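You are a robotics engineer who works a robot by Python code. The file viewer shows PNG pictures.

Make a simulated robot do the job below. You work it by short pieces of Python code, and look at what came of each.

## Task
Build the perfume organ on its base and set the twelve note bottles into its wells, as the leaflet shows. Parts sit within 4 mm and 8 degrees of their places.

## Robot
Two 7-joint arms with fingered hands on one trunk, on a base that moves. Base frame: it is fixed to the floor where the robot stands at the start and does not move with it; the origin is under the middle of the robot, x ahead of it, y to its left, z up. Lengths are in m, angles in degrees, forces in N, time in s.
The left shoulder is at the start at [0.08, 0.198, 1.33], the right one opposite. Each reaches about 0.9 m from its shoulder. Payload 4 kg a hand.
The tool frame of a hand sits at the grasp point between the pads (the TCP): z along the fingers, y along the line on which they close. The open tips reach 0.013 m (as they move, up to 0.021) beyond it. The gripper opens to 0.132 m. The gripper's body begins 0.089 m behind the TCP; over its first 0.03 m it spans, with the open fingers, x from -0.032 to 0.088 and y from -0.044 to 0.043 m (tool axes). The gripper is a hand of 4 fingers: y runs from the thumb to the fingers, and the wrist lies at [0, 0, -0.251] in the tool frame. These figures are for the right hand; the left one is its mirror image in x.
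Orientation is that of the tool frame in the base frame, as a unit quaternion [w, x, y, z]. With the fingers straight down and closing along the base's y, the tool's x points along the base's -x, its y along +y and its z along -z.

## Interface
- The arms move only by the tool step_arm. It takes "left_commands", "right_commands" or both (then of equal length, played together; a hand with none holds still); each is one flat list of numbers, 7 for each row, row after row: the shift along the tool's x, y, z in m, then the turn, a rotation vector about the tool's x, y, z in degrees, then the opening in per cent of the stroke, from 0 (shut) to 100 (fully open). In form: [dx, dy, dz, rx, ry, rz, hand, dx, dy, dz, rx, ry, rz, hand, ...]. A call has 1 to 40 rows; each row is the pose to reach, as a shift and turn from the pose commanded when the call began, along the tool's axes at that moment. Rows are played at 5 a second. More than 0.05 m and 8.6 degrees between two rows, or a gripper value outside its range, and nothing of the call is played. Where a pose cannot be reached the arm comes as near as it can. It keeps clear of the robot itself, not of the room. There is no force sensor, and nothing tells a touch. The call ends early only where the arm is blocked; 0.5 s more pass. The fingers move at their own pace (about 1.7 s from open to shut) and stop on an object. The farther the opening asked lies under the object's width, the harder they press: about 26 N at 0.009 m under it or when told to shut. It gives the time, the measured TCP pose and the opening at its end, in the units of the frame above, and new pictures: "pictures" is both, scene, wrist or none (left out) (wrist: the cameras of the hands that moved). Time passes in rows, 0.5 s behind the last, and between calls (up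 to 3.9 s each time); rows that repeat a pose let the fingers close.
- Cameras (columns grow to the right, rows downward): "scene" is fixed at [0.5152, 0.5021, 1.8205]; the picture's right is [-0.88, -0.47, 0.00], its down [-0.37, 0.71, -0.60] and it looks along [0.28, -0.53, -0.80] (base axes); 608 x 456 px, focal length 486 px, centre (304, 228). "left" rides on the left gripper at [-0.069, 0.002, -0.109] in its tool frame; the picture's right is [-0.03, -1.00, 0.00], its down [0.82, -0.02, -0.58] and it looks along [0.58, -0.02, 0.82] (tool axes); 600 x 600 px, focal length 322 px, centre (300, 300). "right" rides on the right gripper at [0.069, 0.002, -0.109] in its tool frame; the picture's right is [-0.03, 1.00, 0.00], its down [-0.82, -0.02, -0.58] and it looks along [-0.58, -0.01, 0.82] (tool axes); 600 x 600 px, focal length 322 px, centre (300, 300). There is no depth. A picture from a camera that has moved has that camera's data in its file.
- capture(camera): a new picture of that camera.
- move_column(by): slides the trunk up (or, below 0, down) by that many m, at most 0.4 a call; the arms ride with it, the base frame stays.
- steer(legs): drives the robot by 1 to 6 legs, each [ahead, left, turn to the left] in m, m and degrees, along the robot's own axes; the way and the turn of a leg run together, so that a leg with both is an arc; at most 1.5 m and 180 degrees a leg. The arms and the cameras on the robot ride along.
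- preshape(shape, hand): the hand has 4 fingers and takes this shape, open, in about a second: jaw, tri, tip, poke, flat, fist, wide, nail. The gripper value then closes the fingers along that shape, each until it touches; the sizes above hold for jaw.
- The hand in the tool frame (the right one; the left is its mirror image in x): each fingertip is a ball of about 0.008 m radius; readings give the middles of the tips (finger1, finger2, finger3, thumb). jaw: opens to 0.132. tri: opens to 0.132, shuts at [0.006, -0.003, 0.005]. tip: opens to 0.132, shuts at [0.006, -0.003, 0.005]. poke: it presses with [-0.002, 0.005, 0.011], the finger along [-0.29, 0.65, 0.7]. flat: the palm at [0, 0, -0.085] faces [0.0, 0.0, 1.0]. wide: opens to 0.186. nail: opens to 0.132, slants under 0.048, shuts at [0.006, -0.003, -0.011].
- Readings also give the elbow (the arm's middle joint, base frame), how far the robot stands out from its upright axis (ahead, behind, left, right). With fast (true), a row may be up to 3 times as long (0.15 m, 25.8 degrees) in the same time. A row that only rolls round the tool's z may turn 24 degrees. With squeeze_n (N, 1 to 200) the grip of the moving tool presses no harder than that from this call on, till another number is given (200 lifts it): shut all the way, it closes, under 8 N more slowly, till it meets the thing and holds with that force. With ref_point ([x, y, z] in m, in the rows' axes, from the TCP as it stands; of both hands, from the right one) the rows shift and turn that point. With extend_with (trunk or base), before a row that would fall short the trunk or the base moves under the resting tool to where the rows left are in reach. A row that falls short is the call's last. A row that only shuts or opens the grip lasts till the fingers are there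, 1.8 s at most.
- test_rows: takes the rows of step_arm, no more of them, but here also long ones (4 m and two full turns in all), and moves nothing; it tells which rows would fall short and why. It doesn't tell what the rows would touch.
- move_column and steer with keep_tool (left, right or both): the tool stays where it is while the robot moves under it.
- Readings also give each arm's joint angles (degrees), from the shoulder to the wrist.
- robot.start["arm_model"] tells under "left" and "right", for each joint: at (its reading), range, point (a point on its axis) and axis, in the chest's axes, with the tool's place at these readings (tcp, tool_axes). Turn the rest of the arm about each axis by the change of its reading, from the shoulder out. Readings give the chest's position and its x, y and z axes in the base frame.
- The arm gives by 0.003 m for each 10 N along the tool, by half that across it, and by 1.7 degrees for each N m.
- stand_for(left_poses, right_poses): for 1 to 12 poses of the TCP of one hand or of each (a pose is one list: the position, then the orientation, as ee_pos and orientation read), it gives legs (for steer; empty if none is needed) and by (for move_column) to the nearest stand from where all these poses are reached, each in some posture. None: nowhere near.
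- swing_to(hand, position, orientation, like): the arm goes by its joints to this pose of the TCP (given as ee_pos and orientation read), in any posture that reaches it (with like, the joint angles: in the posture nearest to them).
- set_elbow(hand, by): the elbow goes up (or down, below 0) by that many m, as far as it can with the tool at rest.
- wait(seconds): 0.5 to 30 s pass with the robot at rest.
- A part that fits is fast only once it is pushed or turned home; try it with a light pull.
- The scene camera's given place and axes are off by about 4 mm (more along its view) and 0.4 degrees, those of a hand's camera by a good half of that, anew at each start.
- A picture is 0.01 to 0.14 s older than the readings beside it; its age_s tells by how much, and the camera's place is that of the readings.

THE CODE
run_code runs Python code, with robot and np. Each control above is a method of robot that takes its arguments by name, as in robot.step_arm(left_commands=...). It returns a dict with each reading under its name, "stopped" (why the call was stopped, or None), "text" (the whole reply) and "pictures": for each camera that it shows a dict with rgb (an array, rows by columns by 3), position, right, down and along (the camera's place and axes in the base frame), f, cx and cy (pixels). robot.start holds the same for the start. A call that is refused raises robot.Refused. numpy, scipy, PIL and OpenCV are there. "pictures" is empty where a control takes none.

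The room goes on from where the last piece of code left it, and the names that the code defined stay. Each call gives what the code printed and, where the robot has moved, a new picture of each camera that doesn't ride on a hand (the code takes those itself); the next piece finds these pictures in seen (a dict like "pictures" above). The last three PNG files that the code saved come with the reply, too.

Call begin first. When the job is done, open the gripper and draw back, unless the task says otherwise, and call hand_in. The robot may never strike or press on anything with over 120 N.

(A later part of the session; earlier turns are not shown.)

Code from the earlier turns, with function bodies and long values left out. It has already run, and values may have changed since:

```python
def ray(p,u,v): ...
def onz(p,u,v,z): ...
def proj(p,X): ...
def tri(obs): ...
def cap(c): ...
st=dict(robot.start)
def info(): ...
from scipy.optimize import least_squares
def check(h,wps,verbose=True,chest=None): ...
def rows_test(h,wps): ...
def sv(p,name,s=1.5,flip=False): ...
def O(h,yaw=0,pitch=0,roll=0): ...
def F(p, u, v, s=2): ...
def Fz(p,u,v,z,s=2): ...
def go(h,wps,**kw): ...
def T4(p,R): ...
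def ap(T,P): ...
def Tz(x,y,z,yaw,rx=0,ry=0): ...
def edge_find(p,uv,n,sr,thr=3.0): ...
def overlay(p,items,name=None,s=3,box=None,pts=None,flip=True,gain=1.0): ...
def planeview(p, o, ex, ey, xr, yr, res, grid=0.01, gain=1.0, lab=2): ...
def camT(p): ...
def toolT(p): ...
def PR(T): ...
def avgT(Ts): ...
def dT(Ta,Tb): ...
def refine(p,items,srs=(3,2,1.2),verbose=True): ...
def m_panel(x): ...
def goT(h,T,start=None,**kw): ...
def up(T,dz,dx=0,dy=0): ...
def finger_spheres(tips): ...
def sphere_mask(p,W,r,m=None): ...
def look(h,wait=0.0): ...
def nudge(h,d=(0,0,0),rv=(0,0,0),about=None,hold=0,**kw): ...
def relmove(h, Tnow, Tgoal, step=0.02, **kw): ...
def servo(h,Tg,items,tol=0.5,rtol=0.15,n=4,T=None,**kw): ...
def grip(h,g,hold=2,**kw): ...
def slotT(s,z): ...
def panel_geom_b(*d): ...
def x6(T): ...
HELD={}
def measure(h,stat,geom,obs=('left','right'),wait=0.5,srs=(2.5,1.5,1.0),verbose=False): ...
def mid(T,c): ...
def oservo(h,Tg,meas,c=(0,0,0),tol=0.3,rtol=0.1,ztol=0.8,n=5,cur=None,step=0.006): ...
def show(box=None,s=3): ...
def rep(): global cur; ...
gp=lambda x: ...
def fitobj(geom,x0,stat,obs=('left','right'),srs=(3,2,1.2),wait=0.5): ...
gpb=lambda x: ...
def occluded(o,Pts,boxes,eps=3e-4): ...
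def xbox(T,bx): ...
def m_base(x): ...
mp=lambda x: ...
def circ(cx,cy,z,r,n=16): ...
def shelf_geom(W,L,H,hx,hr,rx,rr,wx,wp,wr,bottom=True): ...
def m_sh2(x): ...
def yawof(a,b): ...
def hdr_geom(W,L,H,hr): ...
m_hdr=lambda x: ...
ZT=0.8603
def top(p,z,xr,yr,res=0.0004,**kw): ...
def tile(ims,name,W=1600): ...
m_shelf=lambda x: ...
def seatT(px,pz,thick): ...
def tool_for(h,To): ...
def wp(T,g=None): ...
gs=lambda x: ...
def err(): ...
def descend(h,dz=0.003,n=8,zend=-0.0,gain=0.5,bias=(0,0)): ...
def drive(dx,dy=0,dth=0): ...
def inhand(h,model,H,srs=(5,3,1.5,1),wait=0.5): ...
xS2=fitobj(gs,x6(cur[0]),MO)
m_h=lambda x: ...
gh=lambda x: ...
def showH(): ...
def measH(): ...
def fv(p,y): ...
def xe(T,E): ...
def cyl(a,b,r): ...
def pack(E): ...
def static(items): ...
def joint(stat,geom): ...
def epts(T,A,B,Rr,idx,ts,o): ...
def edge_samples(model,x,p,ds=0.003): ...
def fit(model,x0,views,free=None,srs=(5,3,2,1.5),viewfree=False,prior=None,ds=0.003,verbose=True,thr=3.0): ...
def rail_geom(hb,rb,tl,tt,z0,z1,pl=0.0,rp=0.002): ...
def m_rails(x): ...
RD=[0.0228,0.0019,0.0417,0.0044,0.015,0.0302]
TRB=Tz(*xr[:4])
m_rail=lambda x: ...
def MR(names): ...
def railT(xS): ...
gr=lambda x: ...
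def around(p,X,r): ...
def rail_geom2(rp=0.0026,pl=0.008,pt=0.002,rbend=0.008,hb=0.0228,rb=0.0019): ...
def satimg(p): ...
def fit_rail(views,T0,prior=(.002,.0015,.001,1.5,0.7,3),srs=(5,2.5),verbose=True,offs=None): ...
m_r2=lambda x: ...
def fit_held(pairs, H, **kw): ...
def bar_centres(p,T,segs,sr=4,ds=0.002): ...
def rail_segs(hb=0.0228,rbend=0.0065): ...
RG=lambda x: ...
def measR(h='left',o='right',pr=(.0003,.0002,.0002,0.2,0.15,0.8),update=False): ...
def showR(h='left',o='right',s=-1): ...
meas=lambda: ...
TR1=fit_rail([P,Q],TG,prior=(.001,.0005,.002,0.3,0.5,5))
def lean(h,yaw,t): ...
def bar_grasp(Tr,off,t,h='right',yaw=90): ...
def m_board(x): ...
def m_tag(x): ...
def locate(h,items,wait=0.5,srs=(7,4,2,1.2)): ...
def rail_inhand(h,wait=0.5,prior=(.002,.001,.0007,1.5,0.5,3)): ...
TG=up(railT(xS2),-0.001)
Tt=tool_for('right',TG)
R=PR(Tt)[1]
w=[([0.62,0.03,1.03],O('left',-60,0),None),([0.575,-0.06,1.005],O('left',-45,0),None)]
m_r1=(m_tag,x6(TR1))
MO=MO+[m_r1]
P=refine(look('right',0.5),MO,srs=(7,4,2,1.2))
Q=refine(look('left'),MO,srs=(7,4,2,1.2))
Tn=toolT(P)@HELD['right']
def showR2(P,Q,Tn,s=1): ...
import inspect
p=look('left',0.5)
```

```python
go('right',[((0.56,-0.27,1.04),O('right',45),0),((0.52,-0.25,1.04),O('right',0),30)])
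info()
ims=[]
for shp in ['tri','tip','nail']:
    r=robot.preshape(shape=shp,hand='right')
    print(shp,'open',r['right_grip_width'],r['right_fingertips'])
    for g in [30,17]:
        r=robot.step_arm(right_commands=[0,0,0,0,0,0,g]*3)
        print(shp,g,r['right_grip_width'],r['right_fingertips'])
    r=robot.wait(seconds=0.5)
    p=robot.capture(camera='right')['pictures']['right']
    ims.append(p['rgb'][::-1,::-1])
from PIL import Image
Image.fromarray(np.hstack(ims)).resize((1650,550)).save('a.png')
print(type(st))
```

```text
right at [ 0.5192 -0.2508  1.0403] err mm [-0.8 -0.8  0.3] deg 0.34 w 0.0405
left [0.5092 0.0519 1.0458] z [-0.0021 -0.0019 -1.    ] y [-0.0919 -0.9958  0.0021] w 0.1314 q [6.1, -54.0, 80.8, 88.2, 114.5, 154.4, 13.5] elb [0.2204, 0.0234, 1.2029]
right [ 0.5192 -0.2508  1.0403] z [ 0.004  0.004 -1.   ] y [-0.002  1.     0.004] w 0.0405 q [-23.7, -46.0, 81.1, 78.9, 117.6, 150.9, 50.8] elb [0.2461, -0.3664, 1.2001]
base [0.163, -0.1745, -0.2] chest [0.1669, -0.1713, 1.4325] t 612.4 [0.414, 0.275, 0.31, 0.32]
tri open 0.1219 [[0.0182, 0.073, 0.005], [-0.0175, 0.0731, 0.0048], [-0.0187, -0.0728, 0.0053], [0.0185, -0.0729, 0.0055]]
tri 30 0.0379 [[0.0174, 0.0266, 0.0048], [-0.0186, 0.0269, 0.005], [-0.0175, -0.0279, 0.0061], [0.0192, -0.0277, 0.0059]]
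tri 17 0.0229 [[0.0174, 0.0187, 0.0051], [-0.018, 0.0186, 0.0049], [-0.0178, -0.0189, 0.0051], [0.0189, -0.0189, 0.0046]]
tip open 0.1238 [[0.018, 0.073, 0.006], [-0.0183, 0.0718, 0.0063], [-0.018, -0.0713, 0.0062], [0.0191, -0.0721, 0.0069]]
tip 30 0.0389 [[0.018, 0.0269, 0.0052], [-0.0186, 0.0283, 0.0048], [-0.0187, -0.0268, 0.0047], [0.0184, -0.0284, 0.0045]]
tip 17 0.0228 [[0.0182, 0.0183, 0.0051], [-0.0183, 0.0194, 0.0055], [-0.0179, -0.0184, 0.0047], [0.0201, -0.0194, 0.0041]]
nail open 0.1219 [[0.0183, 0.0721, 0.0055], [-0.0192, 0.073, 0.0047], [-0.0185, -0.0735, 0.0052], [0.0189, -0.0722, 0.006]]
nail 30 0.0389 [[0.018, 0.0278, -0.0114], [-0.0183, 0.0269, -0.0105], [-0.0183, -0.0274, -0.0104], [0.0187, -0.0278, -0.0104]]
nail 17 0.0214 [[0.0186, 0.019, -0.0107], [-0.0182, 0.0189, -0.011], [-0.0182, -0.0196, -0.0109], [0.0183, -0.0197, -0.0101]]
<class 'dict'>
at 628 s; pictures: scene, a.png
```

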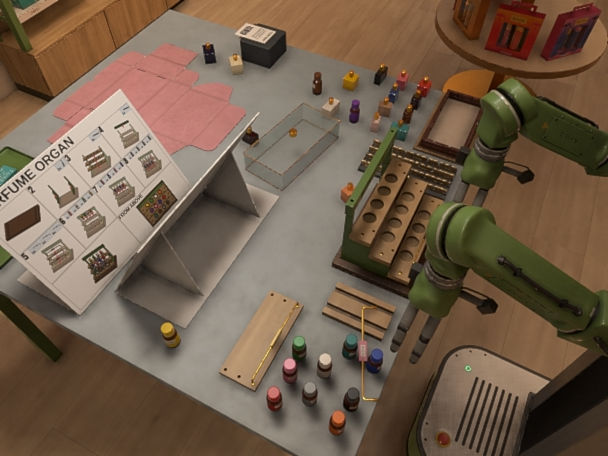

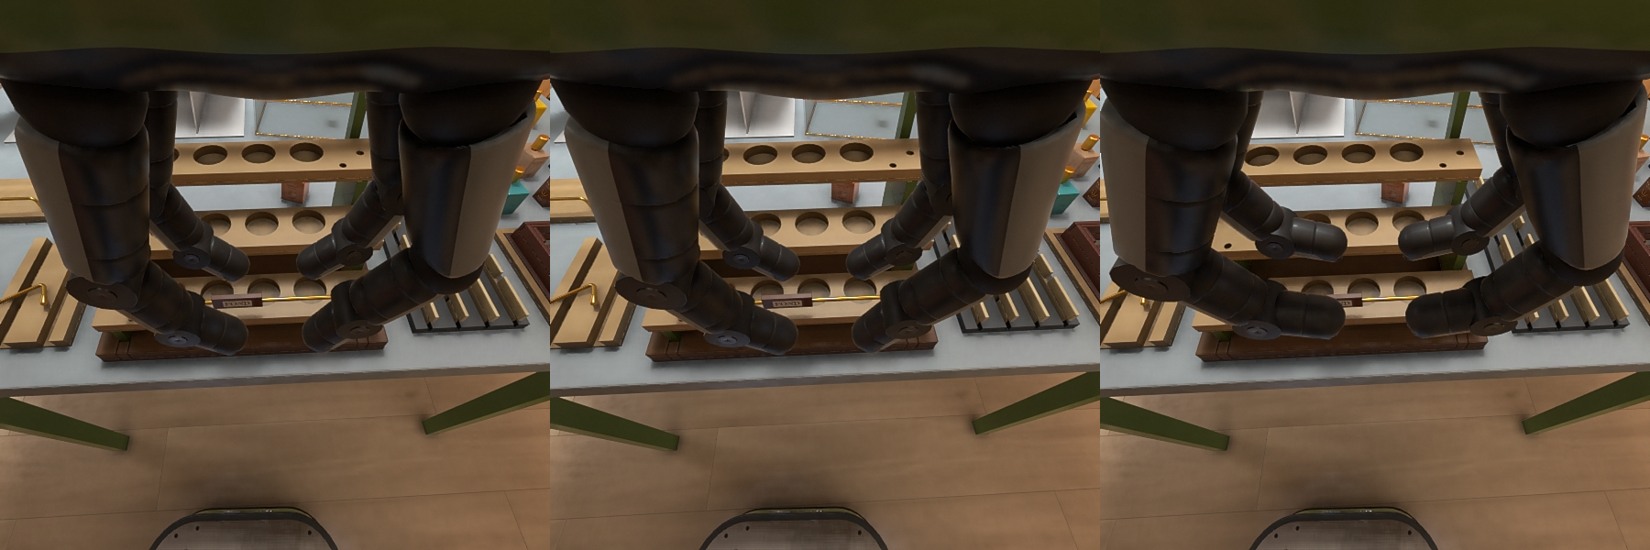

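```python
r=robot.preshape(shape='jaw',hand='right')
grip('right',8,hold=4)
pr=look('right',0.5)
print(st['right_fingertips'] if 'right_fingertips' in st else st.keys())
sv(pr,'a.png',2,True)
pl=look('left',0.5)
im=pl['rgb'][::-1,::-1]
Image.fromarray(im[200:420,130:330]).resize((1200,1320),Image.BICUBIC).save('b.png')
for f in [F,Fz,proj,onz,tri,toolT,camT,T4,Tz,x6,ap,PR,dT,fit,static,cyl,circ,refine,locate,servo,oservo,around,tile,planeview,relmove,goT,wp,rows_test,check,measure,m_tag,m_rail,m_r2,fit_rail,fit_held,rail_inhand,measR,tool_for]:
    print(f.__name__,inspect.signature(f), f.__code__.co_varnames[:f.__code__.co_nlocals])
```

```text
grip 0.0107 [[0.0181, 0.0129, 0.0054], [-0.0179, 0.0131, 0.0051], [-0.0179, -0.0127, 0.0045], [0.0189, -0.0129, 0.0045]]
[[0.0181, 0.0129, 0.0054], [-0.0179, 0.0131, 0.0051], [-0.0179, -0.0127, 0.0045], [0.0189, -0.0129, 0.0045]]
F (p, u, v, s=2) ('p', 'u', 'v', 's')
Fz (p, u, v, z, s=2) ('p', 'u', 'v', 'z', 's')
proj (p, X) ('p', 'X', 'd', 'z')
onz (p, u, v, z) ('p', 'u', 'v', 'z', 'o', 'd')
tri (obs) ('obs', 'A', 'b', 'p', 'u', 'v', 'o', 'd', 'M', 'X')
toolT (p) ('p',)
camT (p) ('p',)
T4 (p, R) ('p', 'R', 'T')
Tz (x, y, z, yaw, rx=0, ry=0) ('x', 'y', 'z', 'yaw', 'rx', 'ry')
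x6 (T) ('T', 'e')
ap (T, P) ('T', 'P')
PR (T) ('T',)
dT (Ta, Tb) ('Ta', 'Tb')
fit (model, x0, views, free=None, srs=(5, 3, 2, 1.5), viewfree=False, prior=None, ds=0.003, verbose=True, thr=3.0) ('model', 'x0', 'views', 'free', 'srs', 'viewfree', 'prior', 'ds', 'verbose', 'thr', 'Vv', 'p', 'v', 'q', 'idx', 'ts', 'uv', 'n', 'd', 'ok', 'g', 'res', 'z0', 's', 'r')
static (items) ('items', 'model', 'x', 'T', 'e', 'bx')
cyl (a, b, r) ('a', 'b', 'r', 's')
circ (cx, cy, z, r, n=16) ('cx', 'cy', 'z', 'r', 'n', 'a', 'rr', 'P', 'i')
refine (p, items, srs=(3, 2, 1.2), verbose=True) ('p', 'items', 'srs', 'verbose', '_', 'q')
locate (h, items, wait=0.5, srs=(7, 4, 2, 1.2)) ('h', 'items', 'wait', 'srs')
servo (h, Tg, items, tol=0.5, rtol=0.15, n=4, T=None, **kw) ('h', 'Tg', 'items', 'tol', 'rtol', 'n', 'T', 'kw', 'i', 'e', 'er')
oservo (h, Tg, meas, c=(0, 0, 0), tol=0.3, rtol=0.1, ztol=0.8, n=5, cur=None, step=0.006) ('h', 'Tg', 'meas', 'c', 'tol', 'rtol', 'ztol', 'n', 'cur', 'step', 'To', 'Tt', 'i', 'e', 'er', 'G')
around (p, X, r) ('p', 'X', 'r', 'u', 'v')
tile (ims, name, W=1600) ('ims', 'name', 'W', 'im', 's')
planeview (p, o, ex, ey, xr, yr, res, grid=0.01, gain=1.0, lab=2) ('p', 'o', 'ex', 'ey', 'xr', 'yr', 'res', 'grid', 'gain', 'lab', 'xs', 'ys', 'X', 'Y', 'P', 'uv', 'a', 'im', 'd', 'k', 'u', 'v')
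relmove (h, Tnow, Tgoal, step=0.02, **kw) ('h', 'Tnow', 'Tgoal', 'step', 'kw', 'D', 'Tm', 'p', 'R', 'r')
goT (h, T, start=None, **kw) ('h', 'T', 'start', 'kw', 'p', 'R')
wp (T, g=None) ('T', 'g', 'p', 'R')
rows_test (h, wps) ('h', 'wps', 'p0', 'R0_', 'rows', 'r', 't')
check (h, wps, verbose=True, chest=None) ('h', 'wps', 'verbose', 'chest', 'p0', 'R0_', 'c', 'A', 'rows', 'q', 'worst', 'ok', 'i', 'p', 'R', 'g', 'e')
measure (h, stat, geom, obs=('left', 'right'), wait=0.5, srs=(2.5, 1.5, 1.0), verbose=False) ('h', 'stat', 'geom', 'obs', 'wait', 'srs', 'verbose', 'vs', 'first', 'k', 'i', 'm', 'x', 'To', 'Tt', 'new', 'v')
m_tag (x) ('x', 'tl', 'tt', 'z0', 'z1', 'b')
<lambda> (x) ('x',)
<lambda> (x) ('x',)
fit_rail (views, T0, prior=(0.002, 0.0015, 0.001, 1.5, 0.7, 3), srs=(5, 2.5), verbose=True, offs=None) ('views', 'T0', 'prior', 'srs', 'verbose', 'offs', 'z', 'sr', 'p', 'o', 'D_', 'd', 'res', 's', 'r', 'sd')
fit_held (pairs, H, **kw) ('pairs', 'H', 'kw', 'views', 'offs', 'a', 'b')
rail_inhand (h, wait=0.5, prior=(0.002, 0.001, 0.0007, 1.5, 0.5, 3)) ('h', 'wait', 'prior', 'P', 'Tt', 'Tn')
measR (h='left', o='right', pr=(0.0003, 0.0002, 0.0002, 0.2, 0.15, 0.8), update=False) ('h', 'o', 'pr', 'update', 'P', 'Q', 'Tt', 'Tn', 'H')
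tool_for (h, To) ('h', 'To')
at 634 s; pictures: scene, a.png, b.png
```

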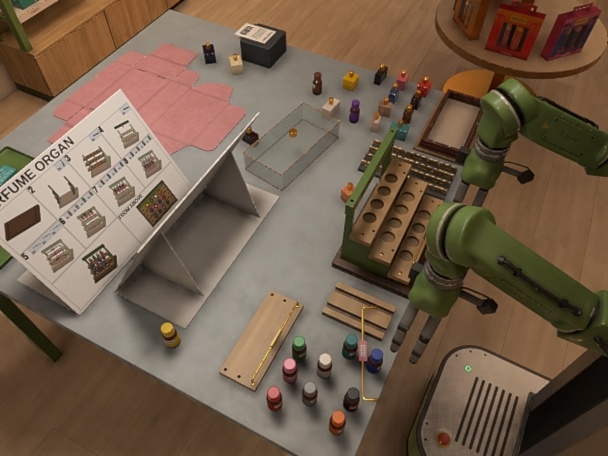

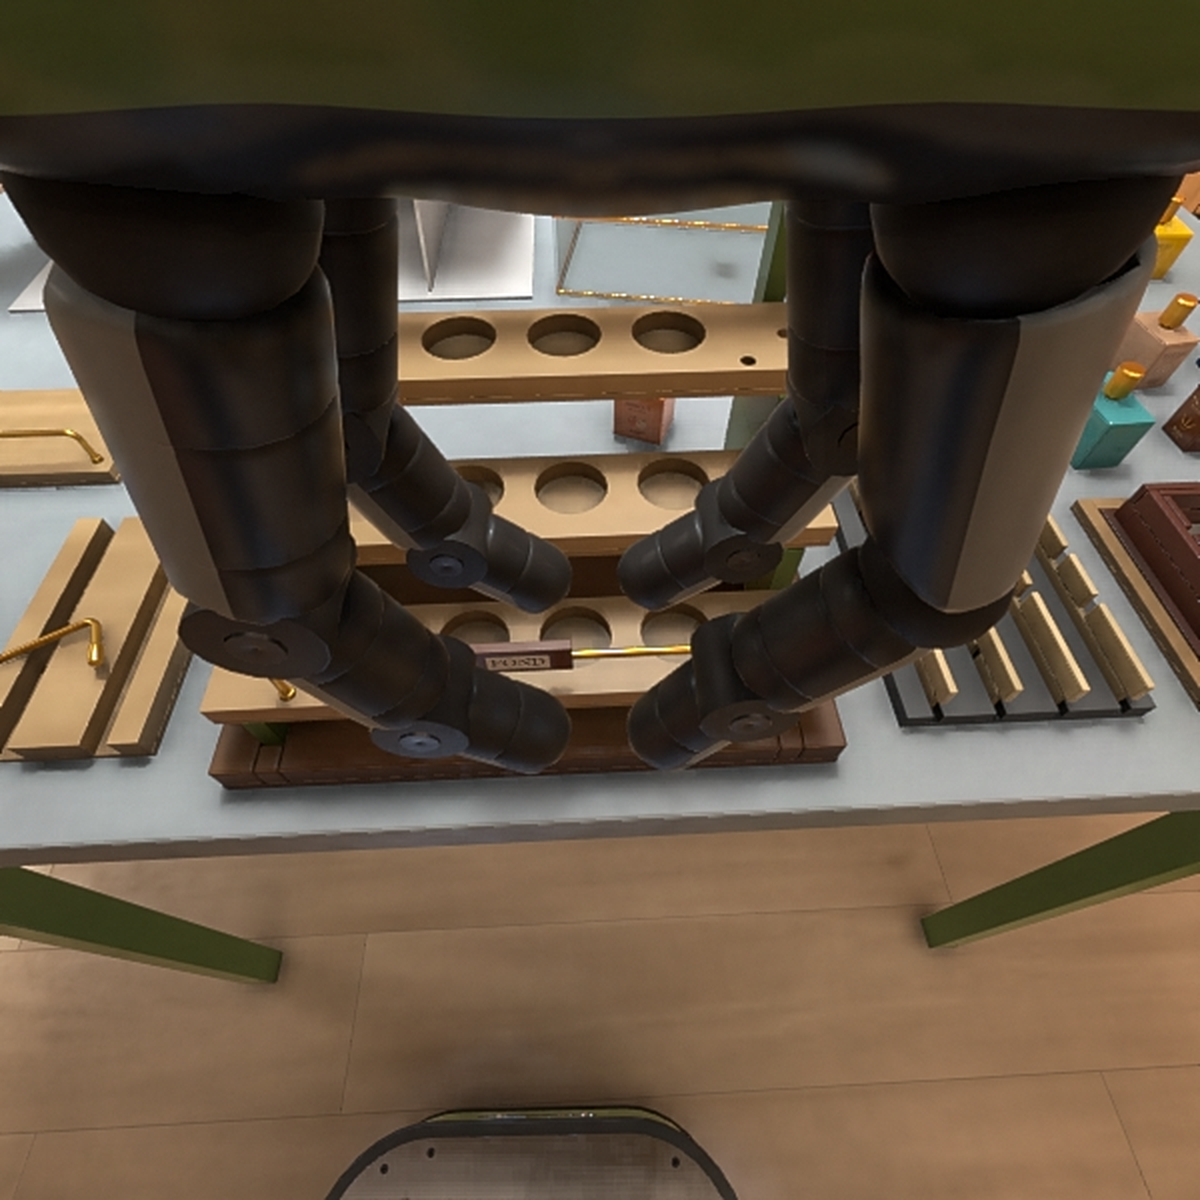

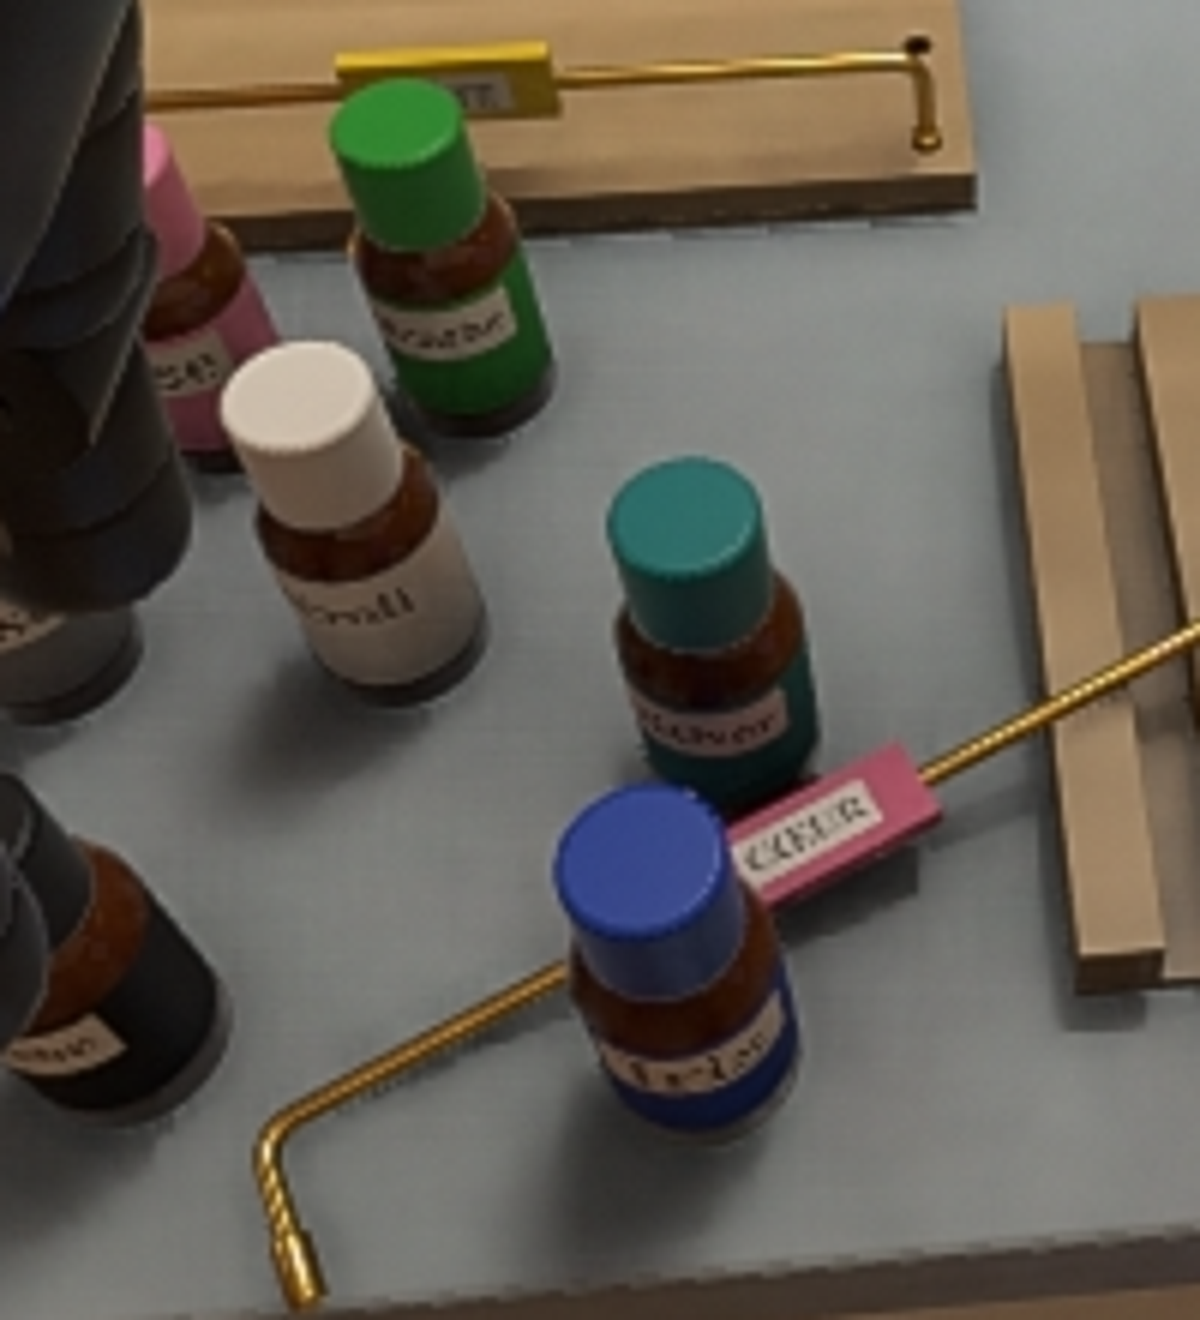

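```python
import dis
print(m_tag(np.zeros(6)).__class__, len(m_tag(np.zeros(6))))
x=m_tag(np.zeros(6))
print(str(x)[:1500])
print(cyl((0,0,0),(0,0,1),0.01))
print(circ(0,0,0,0.01,4))
print(type(MO),len(MO),str(MO[0])[:600])
print(pl.keys())
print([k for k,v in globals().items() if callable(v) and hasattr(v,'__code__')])
```

```text
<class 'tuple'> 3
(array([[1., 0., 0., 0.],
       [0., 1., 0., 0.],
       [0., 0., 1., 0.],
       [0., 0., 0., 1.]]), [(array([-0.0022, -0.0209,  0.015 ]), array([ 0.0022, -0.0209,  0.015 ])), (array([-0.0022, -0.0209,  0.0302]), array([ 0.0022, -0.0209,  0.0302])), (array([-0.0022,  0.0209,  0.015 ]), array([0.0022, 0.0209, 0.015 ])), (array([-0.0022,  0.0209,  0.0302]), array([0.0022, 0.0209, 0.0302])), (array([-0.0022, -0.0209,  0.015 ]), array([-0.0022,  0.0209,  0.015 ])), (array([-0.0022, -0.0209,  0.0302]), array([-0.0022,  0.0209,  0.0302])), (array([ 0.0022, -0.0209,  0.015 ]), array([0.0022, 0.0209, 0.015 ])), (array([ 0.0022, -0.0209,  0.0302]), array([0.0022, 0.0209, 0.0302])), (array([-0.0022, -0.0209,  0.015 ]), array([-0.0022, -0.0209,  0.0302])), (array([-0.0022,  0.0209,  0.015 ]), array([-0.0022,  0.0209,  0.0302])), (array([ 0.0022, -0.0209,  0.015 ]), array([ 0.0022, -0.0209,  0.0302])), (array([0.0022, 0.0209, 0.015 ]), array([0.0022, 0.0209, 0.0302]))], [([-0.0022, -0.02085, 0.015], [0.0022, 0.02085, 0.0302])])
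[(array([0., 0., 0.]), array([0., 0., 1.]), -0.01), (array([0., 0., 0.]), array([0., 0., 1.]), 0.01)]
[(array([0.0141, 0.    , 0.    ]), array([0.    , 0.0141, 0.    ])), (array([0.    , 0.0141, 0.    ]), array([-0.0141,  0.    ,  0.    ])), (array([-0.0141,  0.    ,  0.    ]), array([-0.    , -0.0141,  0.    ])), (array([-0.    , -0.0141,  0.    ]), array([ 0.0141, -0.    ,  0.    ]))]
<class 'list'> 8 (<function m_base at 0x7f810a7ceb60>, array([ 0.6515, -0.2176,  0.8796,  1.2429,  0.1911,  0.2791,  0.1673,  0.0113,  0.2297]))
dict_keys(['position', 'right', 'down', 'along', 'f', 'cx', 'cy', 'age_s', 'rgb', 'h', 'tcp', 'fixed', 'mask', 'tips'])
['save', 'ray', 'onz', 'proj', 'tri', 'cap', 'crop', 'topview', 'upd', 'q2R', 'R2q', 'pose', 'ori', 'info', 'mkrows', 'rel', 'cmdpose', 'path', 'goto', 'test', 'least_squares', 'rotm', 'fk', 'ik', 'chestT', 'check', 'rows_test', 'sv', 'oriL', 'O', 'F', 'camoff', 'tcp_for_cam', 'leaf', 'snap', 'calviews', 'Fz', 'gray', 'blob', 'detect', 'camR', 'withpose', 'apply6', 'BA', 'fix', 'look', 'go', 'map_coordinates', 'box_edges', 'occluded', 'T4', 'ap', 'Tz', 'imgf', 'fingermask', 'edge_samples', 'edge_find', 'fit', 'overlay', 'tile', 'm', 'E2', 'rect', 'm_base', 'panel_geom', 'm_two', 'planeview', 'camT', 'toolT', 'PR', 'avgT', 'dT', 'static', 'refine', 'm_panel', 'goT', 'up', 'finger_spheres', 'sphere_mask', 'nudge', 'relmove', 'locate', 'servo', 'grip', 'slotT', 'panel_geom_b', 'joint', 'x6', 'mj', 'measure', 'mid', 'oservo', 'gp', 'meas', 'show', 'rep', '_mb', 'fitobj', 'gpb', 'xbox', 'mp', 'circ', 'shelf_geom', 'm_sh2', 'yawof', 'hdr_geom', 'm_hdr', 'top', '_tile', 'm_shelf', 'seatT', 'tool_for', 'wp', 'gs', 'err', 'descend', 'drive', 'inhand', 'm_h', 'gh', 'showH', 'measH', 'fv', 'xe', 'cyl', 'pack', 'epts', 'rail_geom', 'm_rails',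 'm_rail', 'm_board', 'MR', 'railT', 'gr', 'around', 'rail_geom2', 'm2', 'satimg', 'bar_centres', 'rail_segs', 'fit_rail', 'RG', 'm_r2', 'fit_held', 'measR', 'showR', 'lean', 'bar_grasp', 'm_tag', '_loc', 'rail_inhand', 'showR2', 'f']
at 634 s; pictures: none, as the robot has not moved
```

```python
Tt=toolT(pr); Ti=np.linalg.inv(Tt)
def onplane_tool(p,u,v,x):
    _,uu,vv=F(p,u,v)
    o,d=ray(p,uu,vv)
    Ti=np.linalg.inv(toolT(p))
    o=Ti[:3,:3]@o+Ti[:3,3]; d=Ti[:3,:3]@d
    t=(x-o[0])/d[0]
    return (o+t*d)*1000
for nm,u,v,x in [('d',420,742,.0265),('d',750,722,.0265),('m',257,645,.028),('d far',447,567,-.0095),('d far',738,557,-.0095),('m far',855,433,-.008),('hub edge',372,742,.0265),('hub edge',468,742,.0265),('mhub edge',180,632,.028),('mhub edge',330,658,.028)]:
    print(nm,onplane_tool(pr,u,v,x).round(1))
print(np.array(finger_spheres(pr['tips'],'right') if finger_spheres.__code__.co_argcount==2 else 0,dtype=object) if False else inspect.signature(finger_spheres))
go('left',[((0.54,0.0,1.06),O('left',0),30)])
drive(0,0.11)
info()
```

```text
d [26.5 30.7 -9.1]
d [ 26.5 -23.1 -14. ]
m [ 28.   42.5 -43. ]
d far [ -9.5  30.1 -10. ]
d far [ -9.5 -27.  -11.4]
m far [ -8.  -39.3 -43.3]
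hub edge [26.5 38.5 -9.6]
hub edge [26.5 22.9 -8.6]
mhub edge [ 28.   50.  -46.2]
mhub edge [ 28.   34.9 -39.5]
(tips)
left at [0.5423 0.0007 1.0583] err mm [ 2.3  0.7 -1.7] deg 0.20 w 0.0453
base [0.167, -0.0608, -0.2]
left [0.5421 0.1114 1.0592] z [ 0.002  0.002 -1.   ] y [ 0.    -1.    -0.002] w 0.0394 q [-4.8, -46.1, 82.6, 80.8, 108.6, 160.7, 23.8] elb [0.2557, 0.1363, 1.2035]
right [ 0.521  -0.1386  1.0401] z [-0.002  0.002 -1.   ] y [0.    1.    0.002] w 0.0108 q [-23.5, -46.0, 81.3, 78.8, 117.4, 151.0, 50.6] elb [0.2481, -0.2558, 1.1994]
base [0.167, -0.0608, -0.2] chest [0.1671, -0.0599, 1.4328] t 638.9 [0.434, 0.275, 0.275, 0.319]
at 639 s; pictures: scene
```

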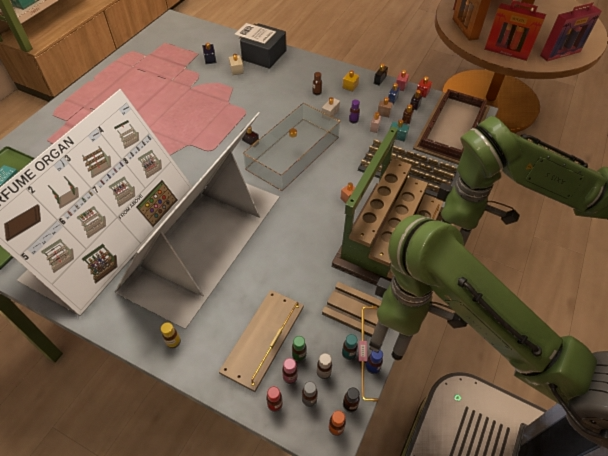

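```python
VB=[]
for pos,R in [((0.56,0.13,1.0),O('left',0)),((0.60,0.19,0.99),O('left',0)),((0.62,0.10,0.99),O('left',-40)),((0.60,0.14,0.99),O('left',35)),((0.66,0.20,0.99),O('left',0))]:
    try:
        go('left',[(pos,R,100)])
        VB.append(look('left',0.5))
    except Exception as e: print('ERR',e)
ims=[Image.fromarray(p['rgb'][::-1,::-1]) for p in VB]
W=Image.new('RGB',(1800,1200))
for i,im in enumerate(ims): W.paste(im,((i%3)*600,(i//3)*600))
W.resize((1650,1100)).save('a.png')
```

```text
left at [0.5604 0.1293 1.002 ] err mm [ 0.4 -0.7  2. ] deg 0.16 w 0.1038
left at [0.5992 0.1909 0.9911] err mm [-0.8  0.9  1.1] deg 0.34 w 0.1315
left at [0.62   0.1    0.9912] err mm [0.  0.  1.2] deg 0.12 w 0.1315
left at [0.6002 0.1403 0.9893] err mm [ 0.2  0.3 -0.7] deg 0.18 w 0.1315
left at [0.6604 0.2001 0.9923] err mm [0.4 0.1 2.3] deg 0.53 w 0.1315
at 650 s; pictures: scene, a.png
```

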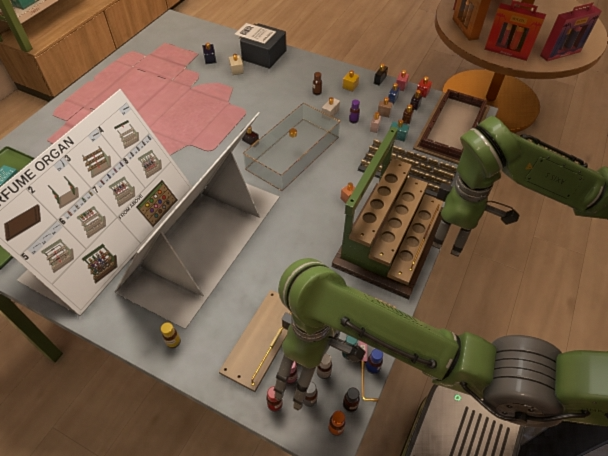

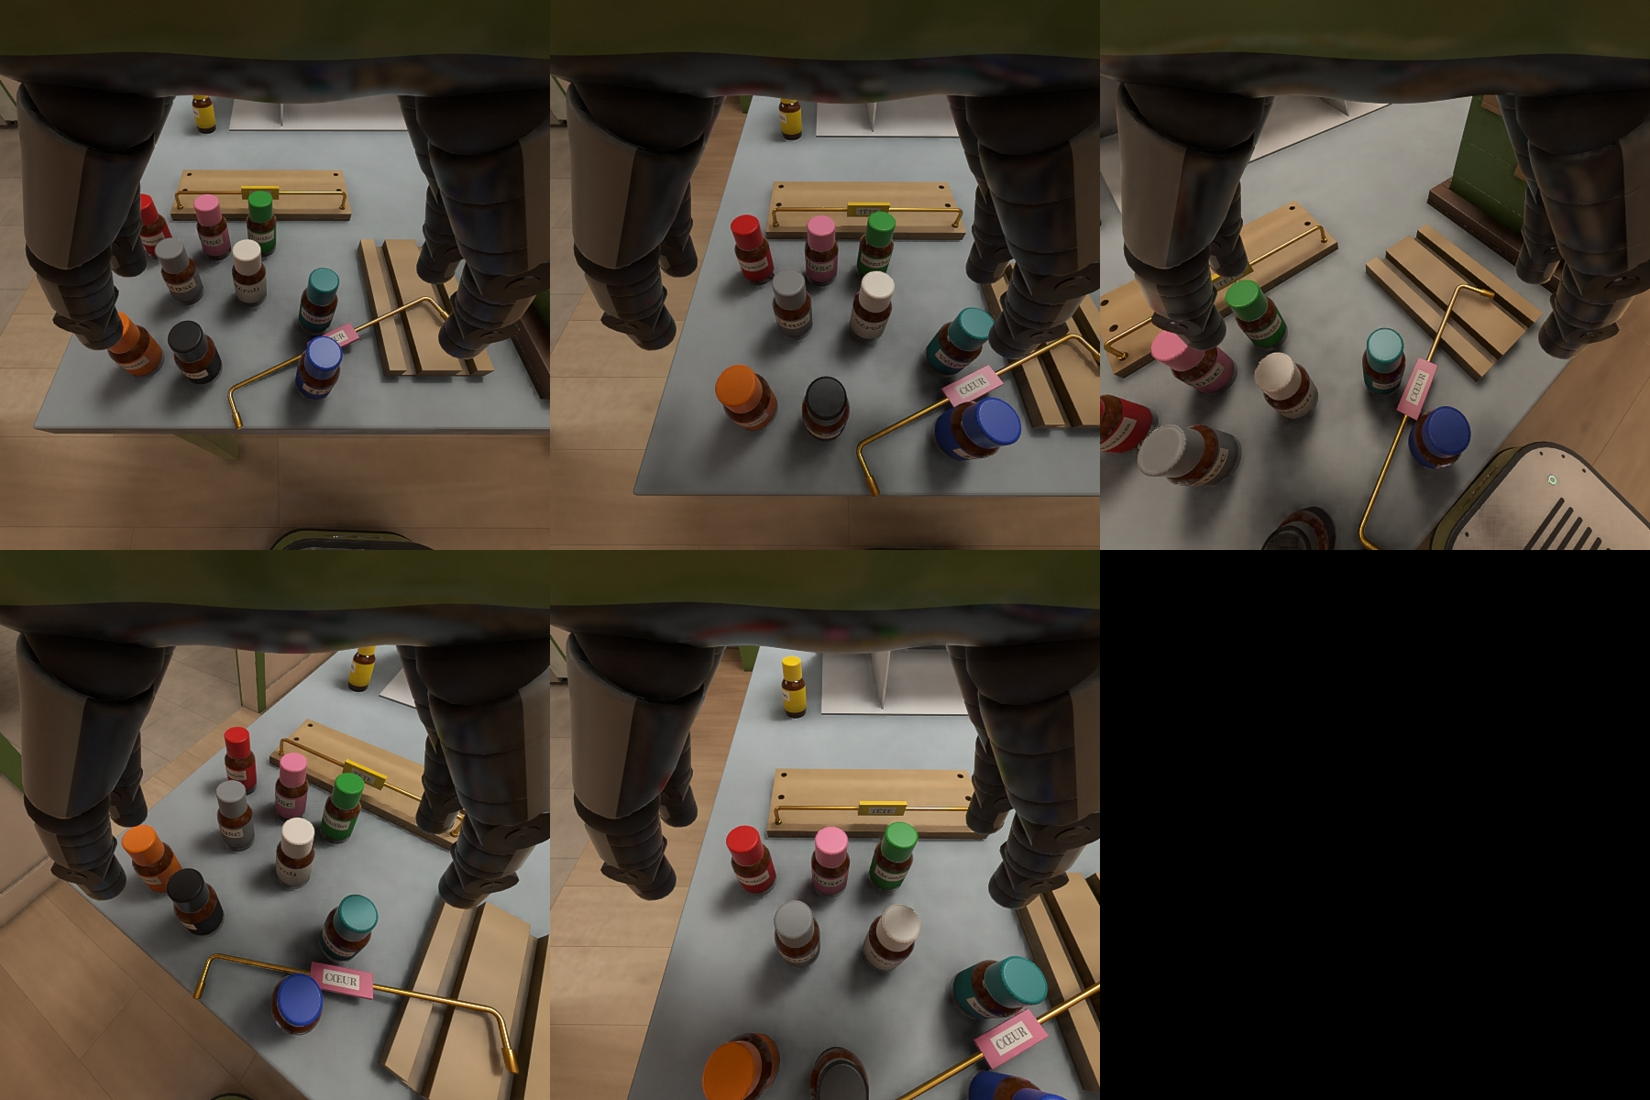

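```python
def TP(i,u,v):
    return F(VB[i],(u-(i%3)*550)*600/550,(v-(i//3)*550)*600/550,1)
obs={'blue':[(0,324,354),(1,997,421),(3,300,998),(2,1448,429)],'teal':[(0,323,281),(1,974,325),(3,358,913),(4,1022,980),(2,1384,344)],
'white':[(0,247,251),(1,877,284),(3,297,831),(4,901,921)],'green':[(0,260,201),(1,882,222),(3,349,785),(4,900,835)],'pink':[(0,207,205),(1,821,227),(3,293,764),(4,832,840)],
'grey':[(0,171,251),(1,789,284),(3,231,793),(4,795,918)],'black':[(0,186,337),(1,827,394),(3,186,884)],'orange':[(1,738,384),(3,141,840),(4,732,1072)],'red':[(1,746,226),(3,237,737),(4,744,839)]}
BP={}
for k,o in obs.items():
    X=tri([TP(*a) for a in o]); 
    if isinstance(X,tuple): X=X[0]
    BP[k]=np.array(X); print(k,X.round(4))
from scipy.ndimage import map_coordinates, gaussian_filter
from scipy.spatial.transform import Rotation as Rot
BS=dict(rc=0.0113,H=0.069,zc=0.049,rb=0.0148,zs=0.040)
def bprof(S): return S
def b_samples(T,S,cam):
    # T bottle frame (origin base centre); returns points and tangents in the bottle frame
    c=np.linalg.inv(T)[:3,:3]@cam+np.linalg.inv(T)[:3,3]
    a0=np.arctan2(c[1],c[0]); d=np.hypot(c[0],c[1]); out=[]
    def ring(key_r,key_z,a_from,a_to,n,kind):
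        for a in np.linspace(a_from,a_to,n): out.append((kind,a,0))
    ring(0,0,a0+np.radians(100),a0+np.radians(260),12,'top')
    ring(0,0,a0-np.radians(70),a0+np.radians(70),8,'topn')
    if d>S['rc']*1.6:
        al=np.arccos(S['rc']/d)
        for sg in (1,-1):
            for t in np.linspace(0.15,0.9,6): out.append(('cs',a0+sg*al,t))
        ring(0,0,a0-al*0.8,a0+al*0.8,8,'cb')
    if d>S['rb']*1.8:
        al=np.arccos(S['rb']/d)
        for sg in (1,-1):
            for t in np.linspace(0.22,0.92,9): out.append(('bs',a0+sg*al,t))
    return out
def b_pts(sm,S):
    P=[];Tn=[]
    for k,a,t in sm:
        ca,sa=np.cos(a),np.sin(a)
        if k in('top','topn'): r,z=S['rc']-0.0003,S['H']; tn=(-sa,ca,0)
        elif k=='cs': r,z=S['rc'],S['zc']+t*(S['H']-S['zc']); tn=(0,0,1)
        elif k=='cb': r,z=S['rc'],S['zc']; tn=(-sa,ca,0)
        elif k=='bs': r,z=S['rb'],t*S['zs']; tn=(0,0,1)
        P.append((r*ca,r*sa,z));Tn.append(tn)
    return np.array(P),np.array(Tn,float)
def prj(p,X):
    d=np.atleast_2d(X)-np.array(p['position']); z=d@np.array(p['along'])
    return np.stack([p['cx']+p['f']*(d@np.array(p['right']))/z,p['cy']+p['f']*(d@np.array(p['down']))/z],1)
print(prj(VB[0],BP['blue']),proj(VB[0],BP['blue']),TP(0,324,354)[1:])
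print(VB[0]['mask'].dtype,VB[0]['mask'].mean(), VB[0]['mask'][590,300],VB[0]['mask'][300,300])
```

```text
blue [0.5608 0.1018 0.9277]
teal [0.6177 0.098  0.9265]
white [0.6459 0.1586 0.9275]
green [0.7079 0.1506 0.9262]
pink [0.7015 0.1997 0.9262]
grey [0.6462 0.2208 0.9257]
black [0.5706 0.1922 0.9295]
orange [0.5761 0.2427 0.9273]
red [0.7004 0.2609 0.9267]
[[246.3617 214.0845]] [246.3617 214.0845] (246.54545454545456, 213.8181818181818)
bool 0.39448333333333335 True False
at 650 s; pictures: none, as the robot has not moved
```

```python
def rgbf(p):
    if 'rgbf' not in p:
        a=np.sqrt(p['rgb'].astype(float)/255)*255
        p['rgbf']=np.stack([gaussian_filter(a[...,i],0.5) for i in range(3)],-1)
    return p['rgbf']
def bT(x):  # x: base x,y,z, tilt rx, ry (deg)
    T=np.eye(4); T[:3,:3]=Rot.from_rotvec(np.radians([x[3],x[4],0])).as_matrix(); T[:3,3]=x[:3]; return T
def hidden(cam,X,others,S,blocks=()):
    ts=np.linspace(0.02,0.6,60)
    Pp=X[:,None,:]+ts[None,:,None]*(cam-X)[:,None,:]
    h=np.zeros(len(X),bool)
    for b in others:
        r=np.hypot(Pp[...,0]-b[0],Pp[...,1]-b[1]); z=Pp[...,2]-b[2]
        h|=(((r<S['rb']+0.002)&(z>0)&(z<S['zc']))|((r<S['rc']+0.002)&(z>=0)&(z<S['H']+0.002))).any(1)
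    return h
def b_edges(p,T,S,sr,others=(),thr=4.0,kinds=None,extra=None):
    cam=np.array(p['position']); sm=b_samples(T,S,cam)
    if kinds: sm=[s for s in sm if s[0] in kinds]
    P,Tn=b_pts(sm,S); X=P@T[:3,:3].T+T[:3,3]; X2=(P+Tn*1e-4)@T[:3,:3].T+T[:3,3]
    uv=prj(p,X); t=prj(p,X2)-uv; t/=np.linalg.norm(t,axis=1)[:,None]+1e-12; n=np.stack([-t[:,1],t[:,0]],1)
    ok=(uv>6).all(1)&(uv[:,0]<p['rgb'].shape[1]-7)&(uv[:,1]<p['rgb'].shape[0]-7)&~hidden(cam,X,others,S)
    if extra is not None: ok&=extra(p,X)
    # self-occlusion of the body by the cap
    Ti=np.linalg.inv(T); c=Ti[:3,:3]@cam+Ti[:3,3]
    Q=P[:,None,:]+np.linspace(0.01,0.5,60)[None,:,None]*(c-P)[:,None,:]
    so=((np.hypot(Q[...,0],Q[...,1])<S['rc']+0.001)&(Q[...,2]>S['zc'])&(Q[...,2]<S['H']+0.001)).any(1)
    ok&=~(so&np.array([s[0]=='bs' for s in sm]))
    if p.get('mask') is not None:
        ii=np.clip(uv.round().astype(int),0,599); ok&=~p['mask'][ii[:,1],ii[:,0]]
    s=np.arange(-sr-1,sr+1.01,0.25); im=rgbf(p); out=[]
    for i in np.where(ok)[0]:
        pts=uv[i][None,None]+s[:,None,None]*n[i]+np.array([-1,0,1])[None,:,None]*t[i]
        v=np.stack([map_coordinates(im[...,ch],[pts[...,1]-PIXO,pts[...,0]-PIXO],order=1) .mean(1) for ch in range(3)],1)
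        g=np.linalg.norm(v[4:]-v[:-4],axis=1); ss=s[2:-2]
        gw=g*np.exp(-0.5*(ss/(1.2*sr))**2)
        j=gw.argmax()
        if j in(0,len(g)-1) or g[j]<thr: continue
        lo=j
        while lo>0 and g[lo-1]>0.6*g[j] and j-lo<5: lo-=1
        hi=j
        while hi<len(g)-1 and g[hi+1]>0.6*g[j] and hi-j<5: hi+=1
        w=g[lo:hi+1]-0.55*g[j]; d=(w*ss[lo:hi+1]).sum()/w.sum()
        out.append((sm[i],uv[i]+d*n[i],n[i],min(1,g[j]/15)))
    return out
PIXO=0.0
import dis,io,contextlib
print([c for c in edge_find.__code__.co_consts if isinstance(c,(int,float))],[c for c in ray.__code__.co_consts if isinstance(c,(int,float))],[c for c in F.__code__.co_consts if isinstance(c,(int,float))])
print(F(VB[0],0,0,1)[1:], ray(VB[0],300,300)[1], VB[0]['along'],VB[0]['cx'],VB[0]['f'])
```

```text
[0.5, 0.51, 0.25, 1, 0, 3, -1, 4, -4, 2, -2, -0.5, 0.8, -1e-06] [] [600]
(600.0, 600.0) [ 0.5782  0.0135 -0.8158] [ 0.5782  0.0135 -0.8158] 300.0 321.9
at 650 s; pictures: none, as the robot has not moved
```

```python
PIXO=0.5
names=list(BP); 
B={k:np.array([BP[k][0],BP[k][1],ZT,0,0]) for k in names}
BS=dict(rc=0.0113,H=0.067,zc=0.049,rb=0.0148,zs=0.040)
keys=['rc','H','zc','rb']
voff=np.zeros((len(VB),6))
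def shiftcam(p,o):
    q=dict(p); R=Rot.from_rotvec(np.radians(o[3:])).as_matrix()
    q['position']=np.array(p['position'])+o[:3]
    for k in('right','down','along'): q[k]=R@np.array(p[k])
    return q
for p in VB: rgbf(p)
for sr in (4,3,2,1.5):
    E=[]
    for vi,p in enumerate(VB):
        q=shiftcam(p,voff[vi])
        for bi,k in enumerate(names):
            e=b_edges(q,bT(B[k]),BS,sr,[B[j] for j in names if j!=k])
            if e: E.append((vi,bi,[a[0] for a in e],np.array([a[1] for a in e]),np.array([a[2] for a in e]),np.array([a[3] for a in e])))
    def res(z):
        S=dict(BS); S.update({k:z[i]/1000 for i,k in enumerate(keys)})
        xy=z[4:4+2*len(names)].reshape(-1,2)/1000; vo=z[4+2*len(names):].reshape(-1,6)*[.001,.001,.001,1,1,1]
        qs=[shiftcam(p,o) for p,o in zip(VB,vo)]; r=[]
        for vi,bi,sm,uv,n,w in E:
            P,_=b_pts(sm,S); r.append(((prj(qs[vi],P+[*xy[bi],ZT])-uv)*n).sum(1)*w/0.3)
        r.append((vo/[.0008,.0008,.0008,.2,.2,.2]).ravel())
        return np.concatenate(r)
    z0=np.r_[[BS[k]*1000 for k in keys],np.array([B[k][:2] for k in names]).ravel()*1000,(voff/[.001,.001,.001,1,1,1]).ravel()]
    s=least_squares(res,z0,loss='soft_l1'); z=s.x
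    BS.update({k:z[i]/1000 for i,k in enumerate(keys)})
    for bi,k in enumerate(names): B[k][:2]=z[4+2*bi:6+2*bi]/1000
    voff=z[4+2*len(names):].reshape(-1,6)*[.001,.001,.001,1,1,1]
    print(sr,z[:4].round(2),np.median(abs(s.fun))*0.3)
print(voff*[1000,1000,1000,1,1,1]); print({k:B[k][:2].round(4) for k in names})
from PIL import ImageDraw
def bshow(p,Ts,box=None,s=5,S=None,gain=1.3):
    S=S or BS
    uvs=[]
    for T in Ts:
        P,_=b_pts(b_samples(T,S,np.array(p['position'])),S); uvs.append(prj(p,P@T[:3,:3].T+T[:3,3]))
    uv=np.vstack(uvs)
    if box is None: box=[int(max(0,uv[:,0].min()-15)),int(max(0,uv[:,1].min()-15)),int(min(600,uv[:,0].max()+15)),int(min(600,uv[:,1].max()+15))]
    im=Image.fromarray(np.clip(p['rgb']*gain,0,255).astype(np.uint8)).crop(box); im=im.resize((im.width*s,im.height*s),Image.BICUBIC); d=ImageDraw.Draw(im)
    for u,v in (uv-box[:2])*s: d.ellipse([u-1.5,v-1.5,u+1.5,v+1.5],fill=(0,255,255))
    return im.rotate(180) if p.get('h') else im
bshow(shiftcam(VB[1],voff[1]),[bT(B[k]) for k in names],s=4).save('a.png')
```

```text
4 [11.45 68.94 48.86 14.83] 0.26899199819756675
3 [11.55 67.97 47.84 14.96] 0.24195573199889653
2 [11.63 67.1  46.97 15.05] 0.22269670869161037
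1.5 [11.65 66.89 46.8  15.09] 0.21633176059266168
[[-0.5118  0.0042 -0.3824 -0.0854  0.0367  0.0133]
 [-0.0994  0.5914  0.7044  0.086  -0.0102  0.0125]
 [ 0.5872 -0.1339  0.1378 -0.0186 -0.0612  0.0235]
 [-0.0455 -0.1109 -0.2141 -0.1607  0.0676 -0.0218]
 [ 0.1027 -0.2492 -0.0696  0.0078 -0.0138  0.0049]]
{'blue': array([0.561 , 0.1011]), 'teal': array([0.6179, 0.0972]), 'white': array([0.6459, 0.1583]), 'green': array([0.7083, 0.1503]), 'pink': array([0.7021, 0.2   ]), 'grey': array([0.6462, 0.2215]), 'black': array([0.5703, 0.1931]), 'orange': array([0.5758, 0.2444]), 'red': array([0.7014, 0.2621])}
at 650 s; pictures: a.png
```

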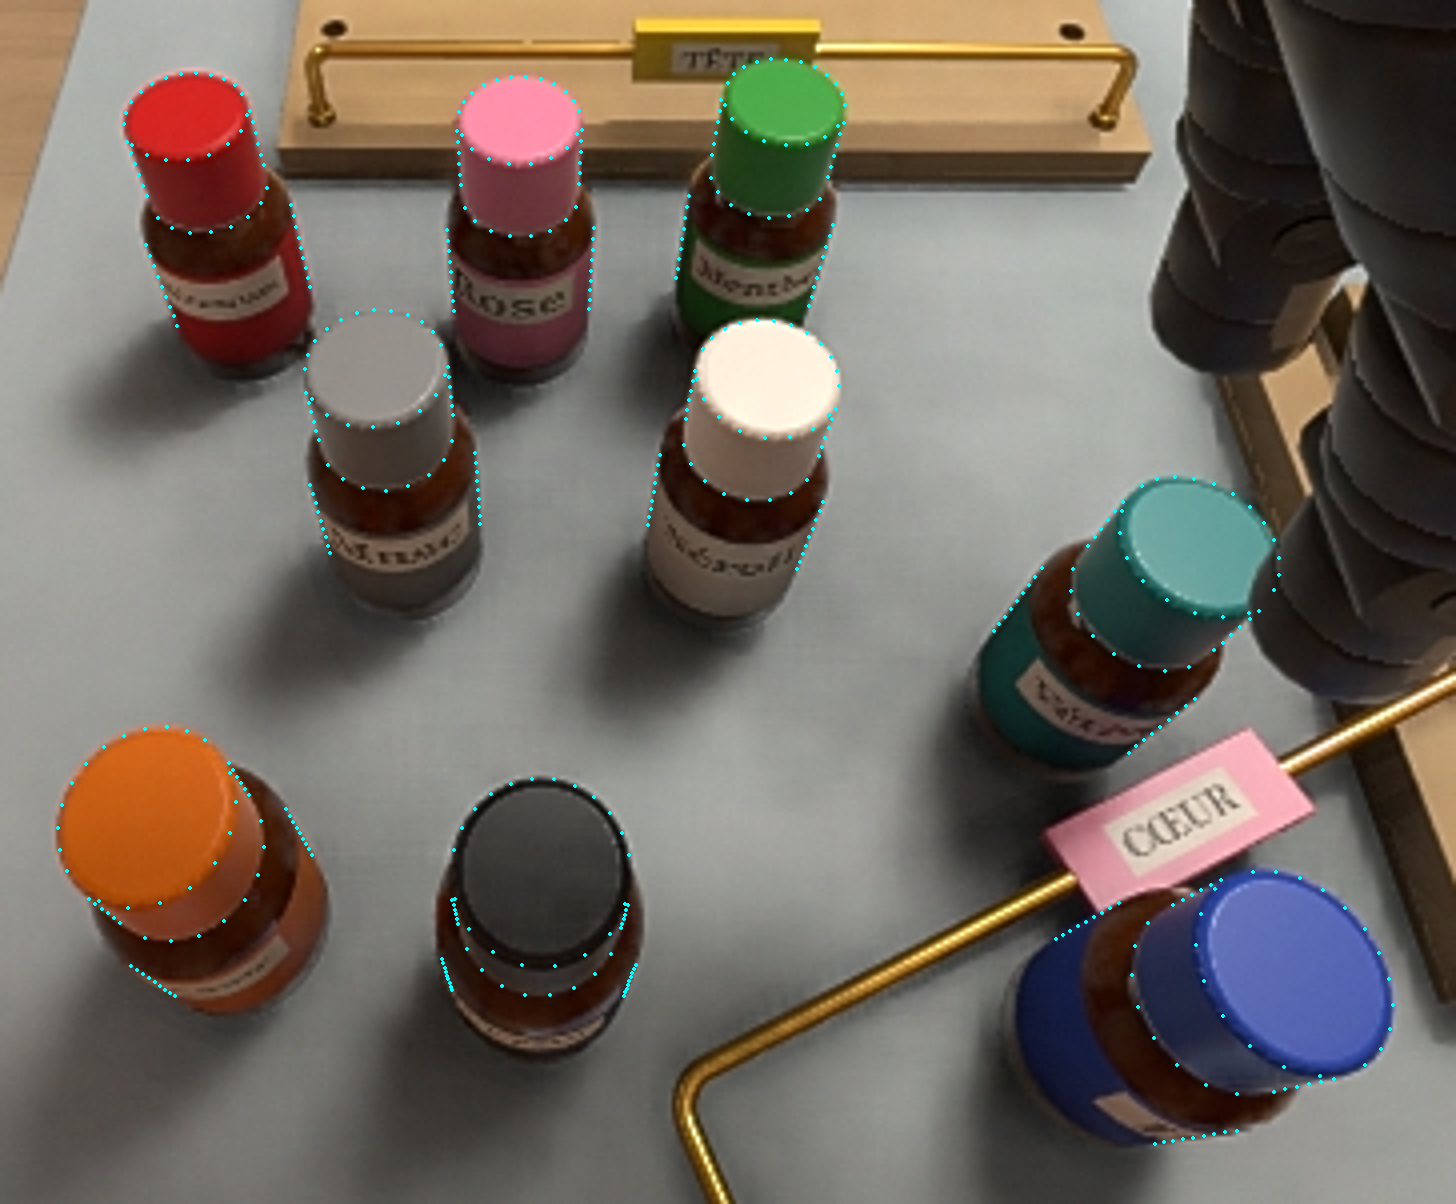

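```python
print(RD)
VBc=[shiftcam(p,o) for p,o in zip(VB,voff)]
def TPc(i,u,v):
    a=TP(i,u,v); return (VBc[i],a[1],a[2])
# tag corners (upper face)
c1=tri([TPc(1,993,366),TPc(3,373,972),TPc(2,1417,358),TPc(4,1031,1010)])
c2=tri([TPc(1,1003,381),TPc(3,372,997),TPc(2,1437,366),TPc(4,1048,1033)])
c3=tri([TPc(1,942,389),TPc(3,313,962),TPc(2,1397,412),TPc(4,975,1043)])
tipA=tri([TPc(1,876,493),TPc(3,198,996),TPc(0,238,426)])
tipB=tri([TPc(3,514,1071),TPc(2,1494,294),TPc(0,447,319)])
print(c1,c2,c3,tipA,tipB)
t=top(VBc[2],ZT,(0.54,0.98),(-0.12,0.30),res=0.0004); t.save('a.png')
print(m_board(np.r_[TRB if not hasattr(TRB,'shape') or TRB.ndim==1 else x6(TRB)])[2])
```

```text
[0.0228, 0.0019, 0.0417, 0.0044, 0.015, 0.0302]
(array([0.6078, 0.0695, 0.8788]), [array([3., 2.]), array([ 1.1, -0.3]), array([-2.5,  0.8]), array([-0.8, -0.5])]) (array([0.5955, 0.0628, 0.8767]), [array([-0.1, -1. ]), array([-0.5,  0.9]), array([0.6, 1. ]), array([-0.3, -1.5])]) (array([0.5907, 0.1063, 0.87  ]), [array([-0.1, -0.6]), array([ 2.1, -0.4]), array([-0.3,  1.5]), array([-0.1,  1.6])]) (array([0.5269, 0.1597, 0.8608]), [array([0.7, 0.2]), array([ 0.9, -0.1]), array([-1.2,  0.4])]) (array([ 0.6049, -0.0097,  0.893 ]), [array([3.4, 3.9]), array([ 0.4, -1.3]), array([-3.7,  0.2])])
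[([np.float64(-0.04183302847904617), np.float64(-0.10587721422584515), np.float64(-0.011177011490227429)], [np.float64(0.04183302847904617), np.float64(0.10587721422584515), 0])]
at 650 s; pictures: a.png
```

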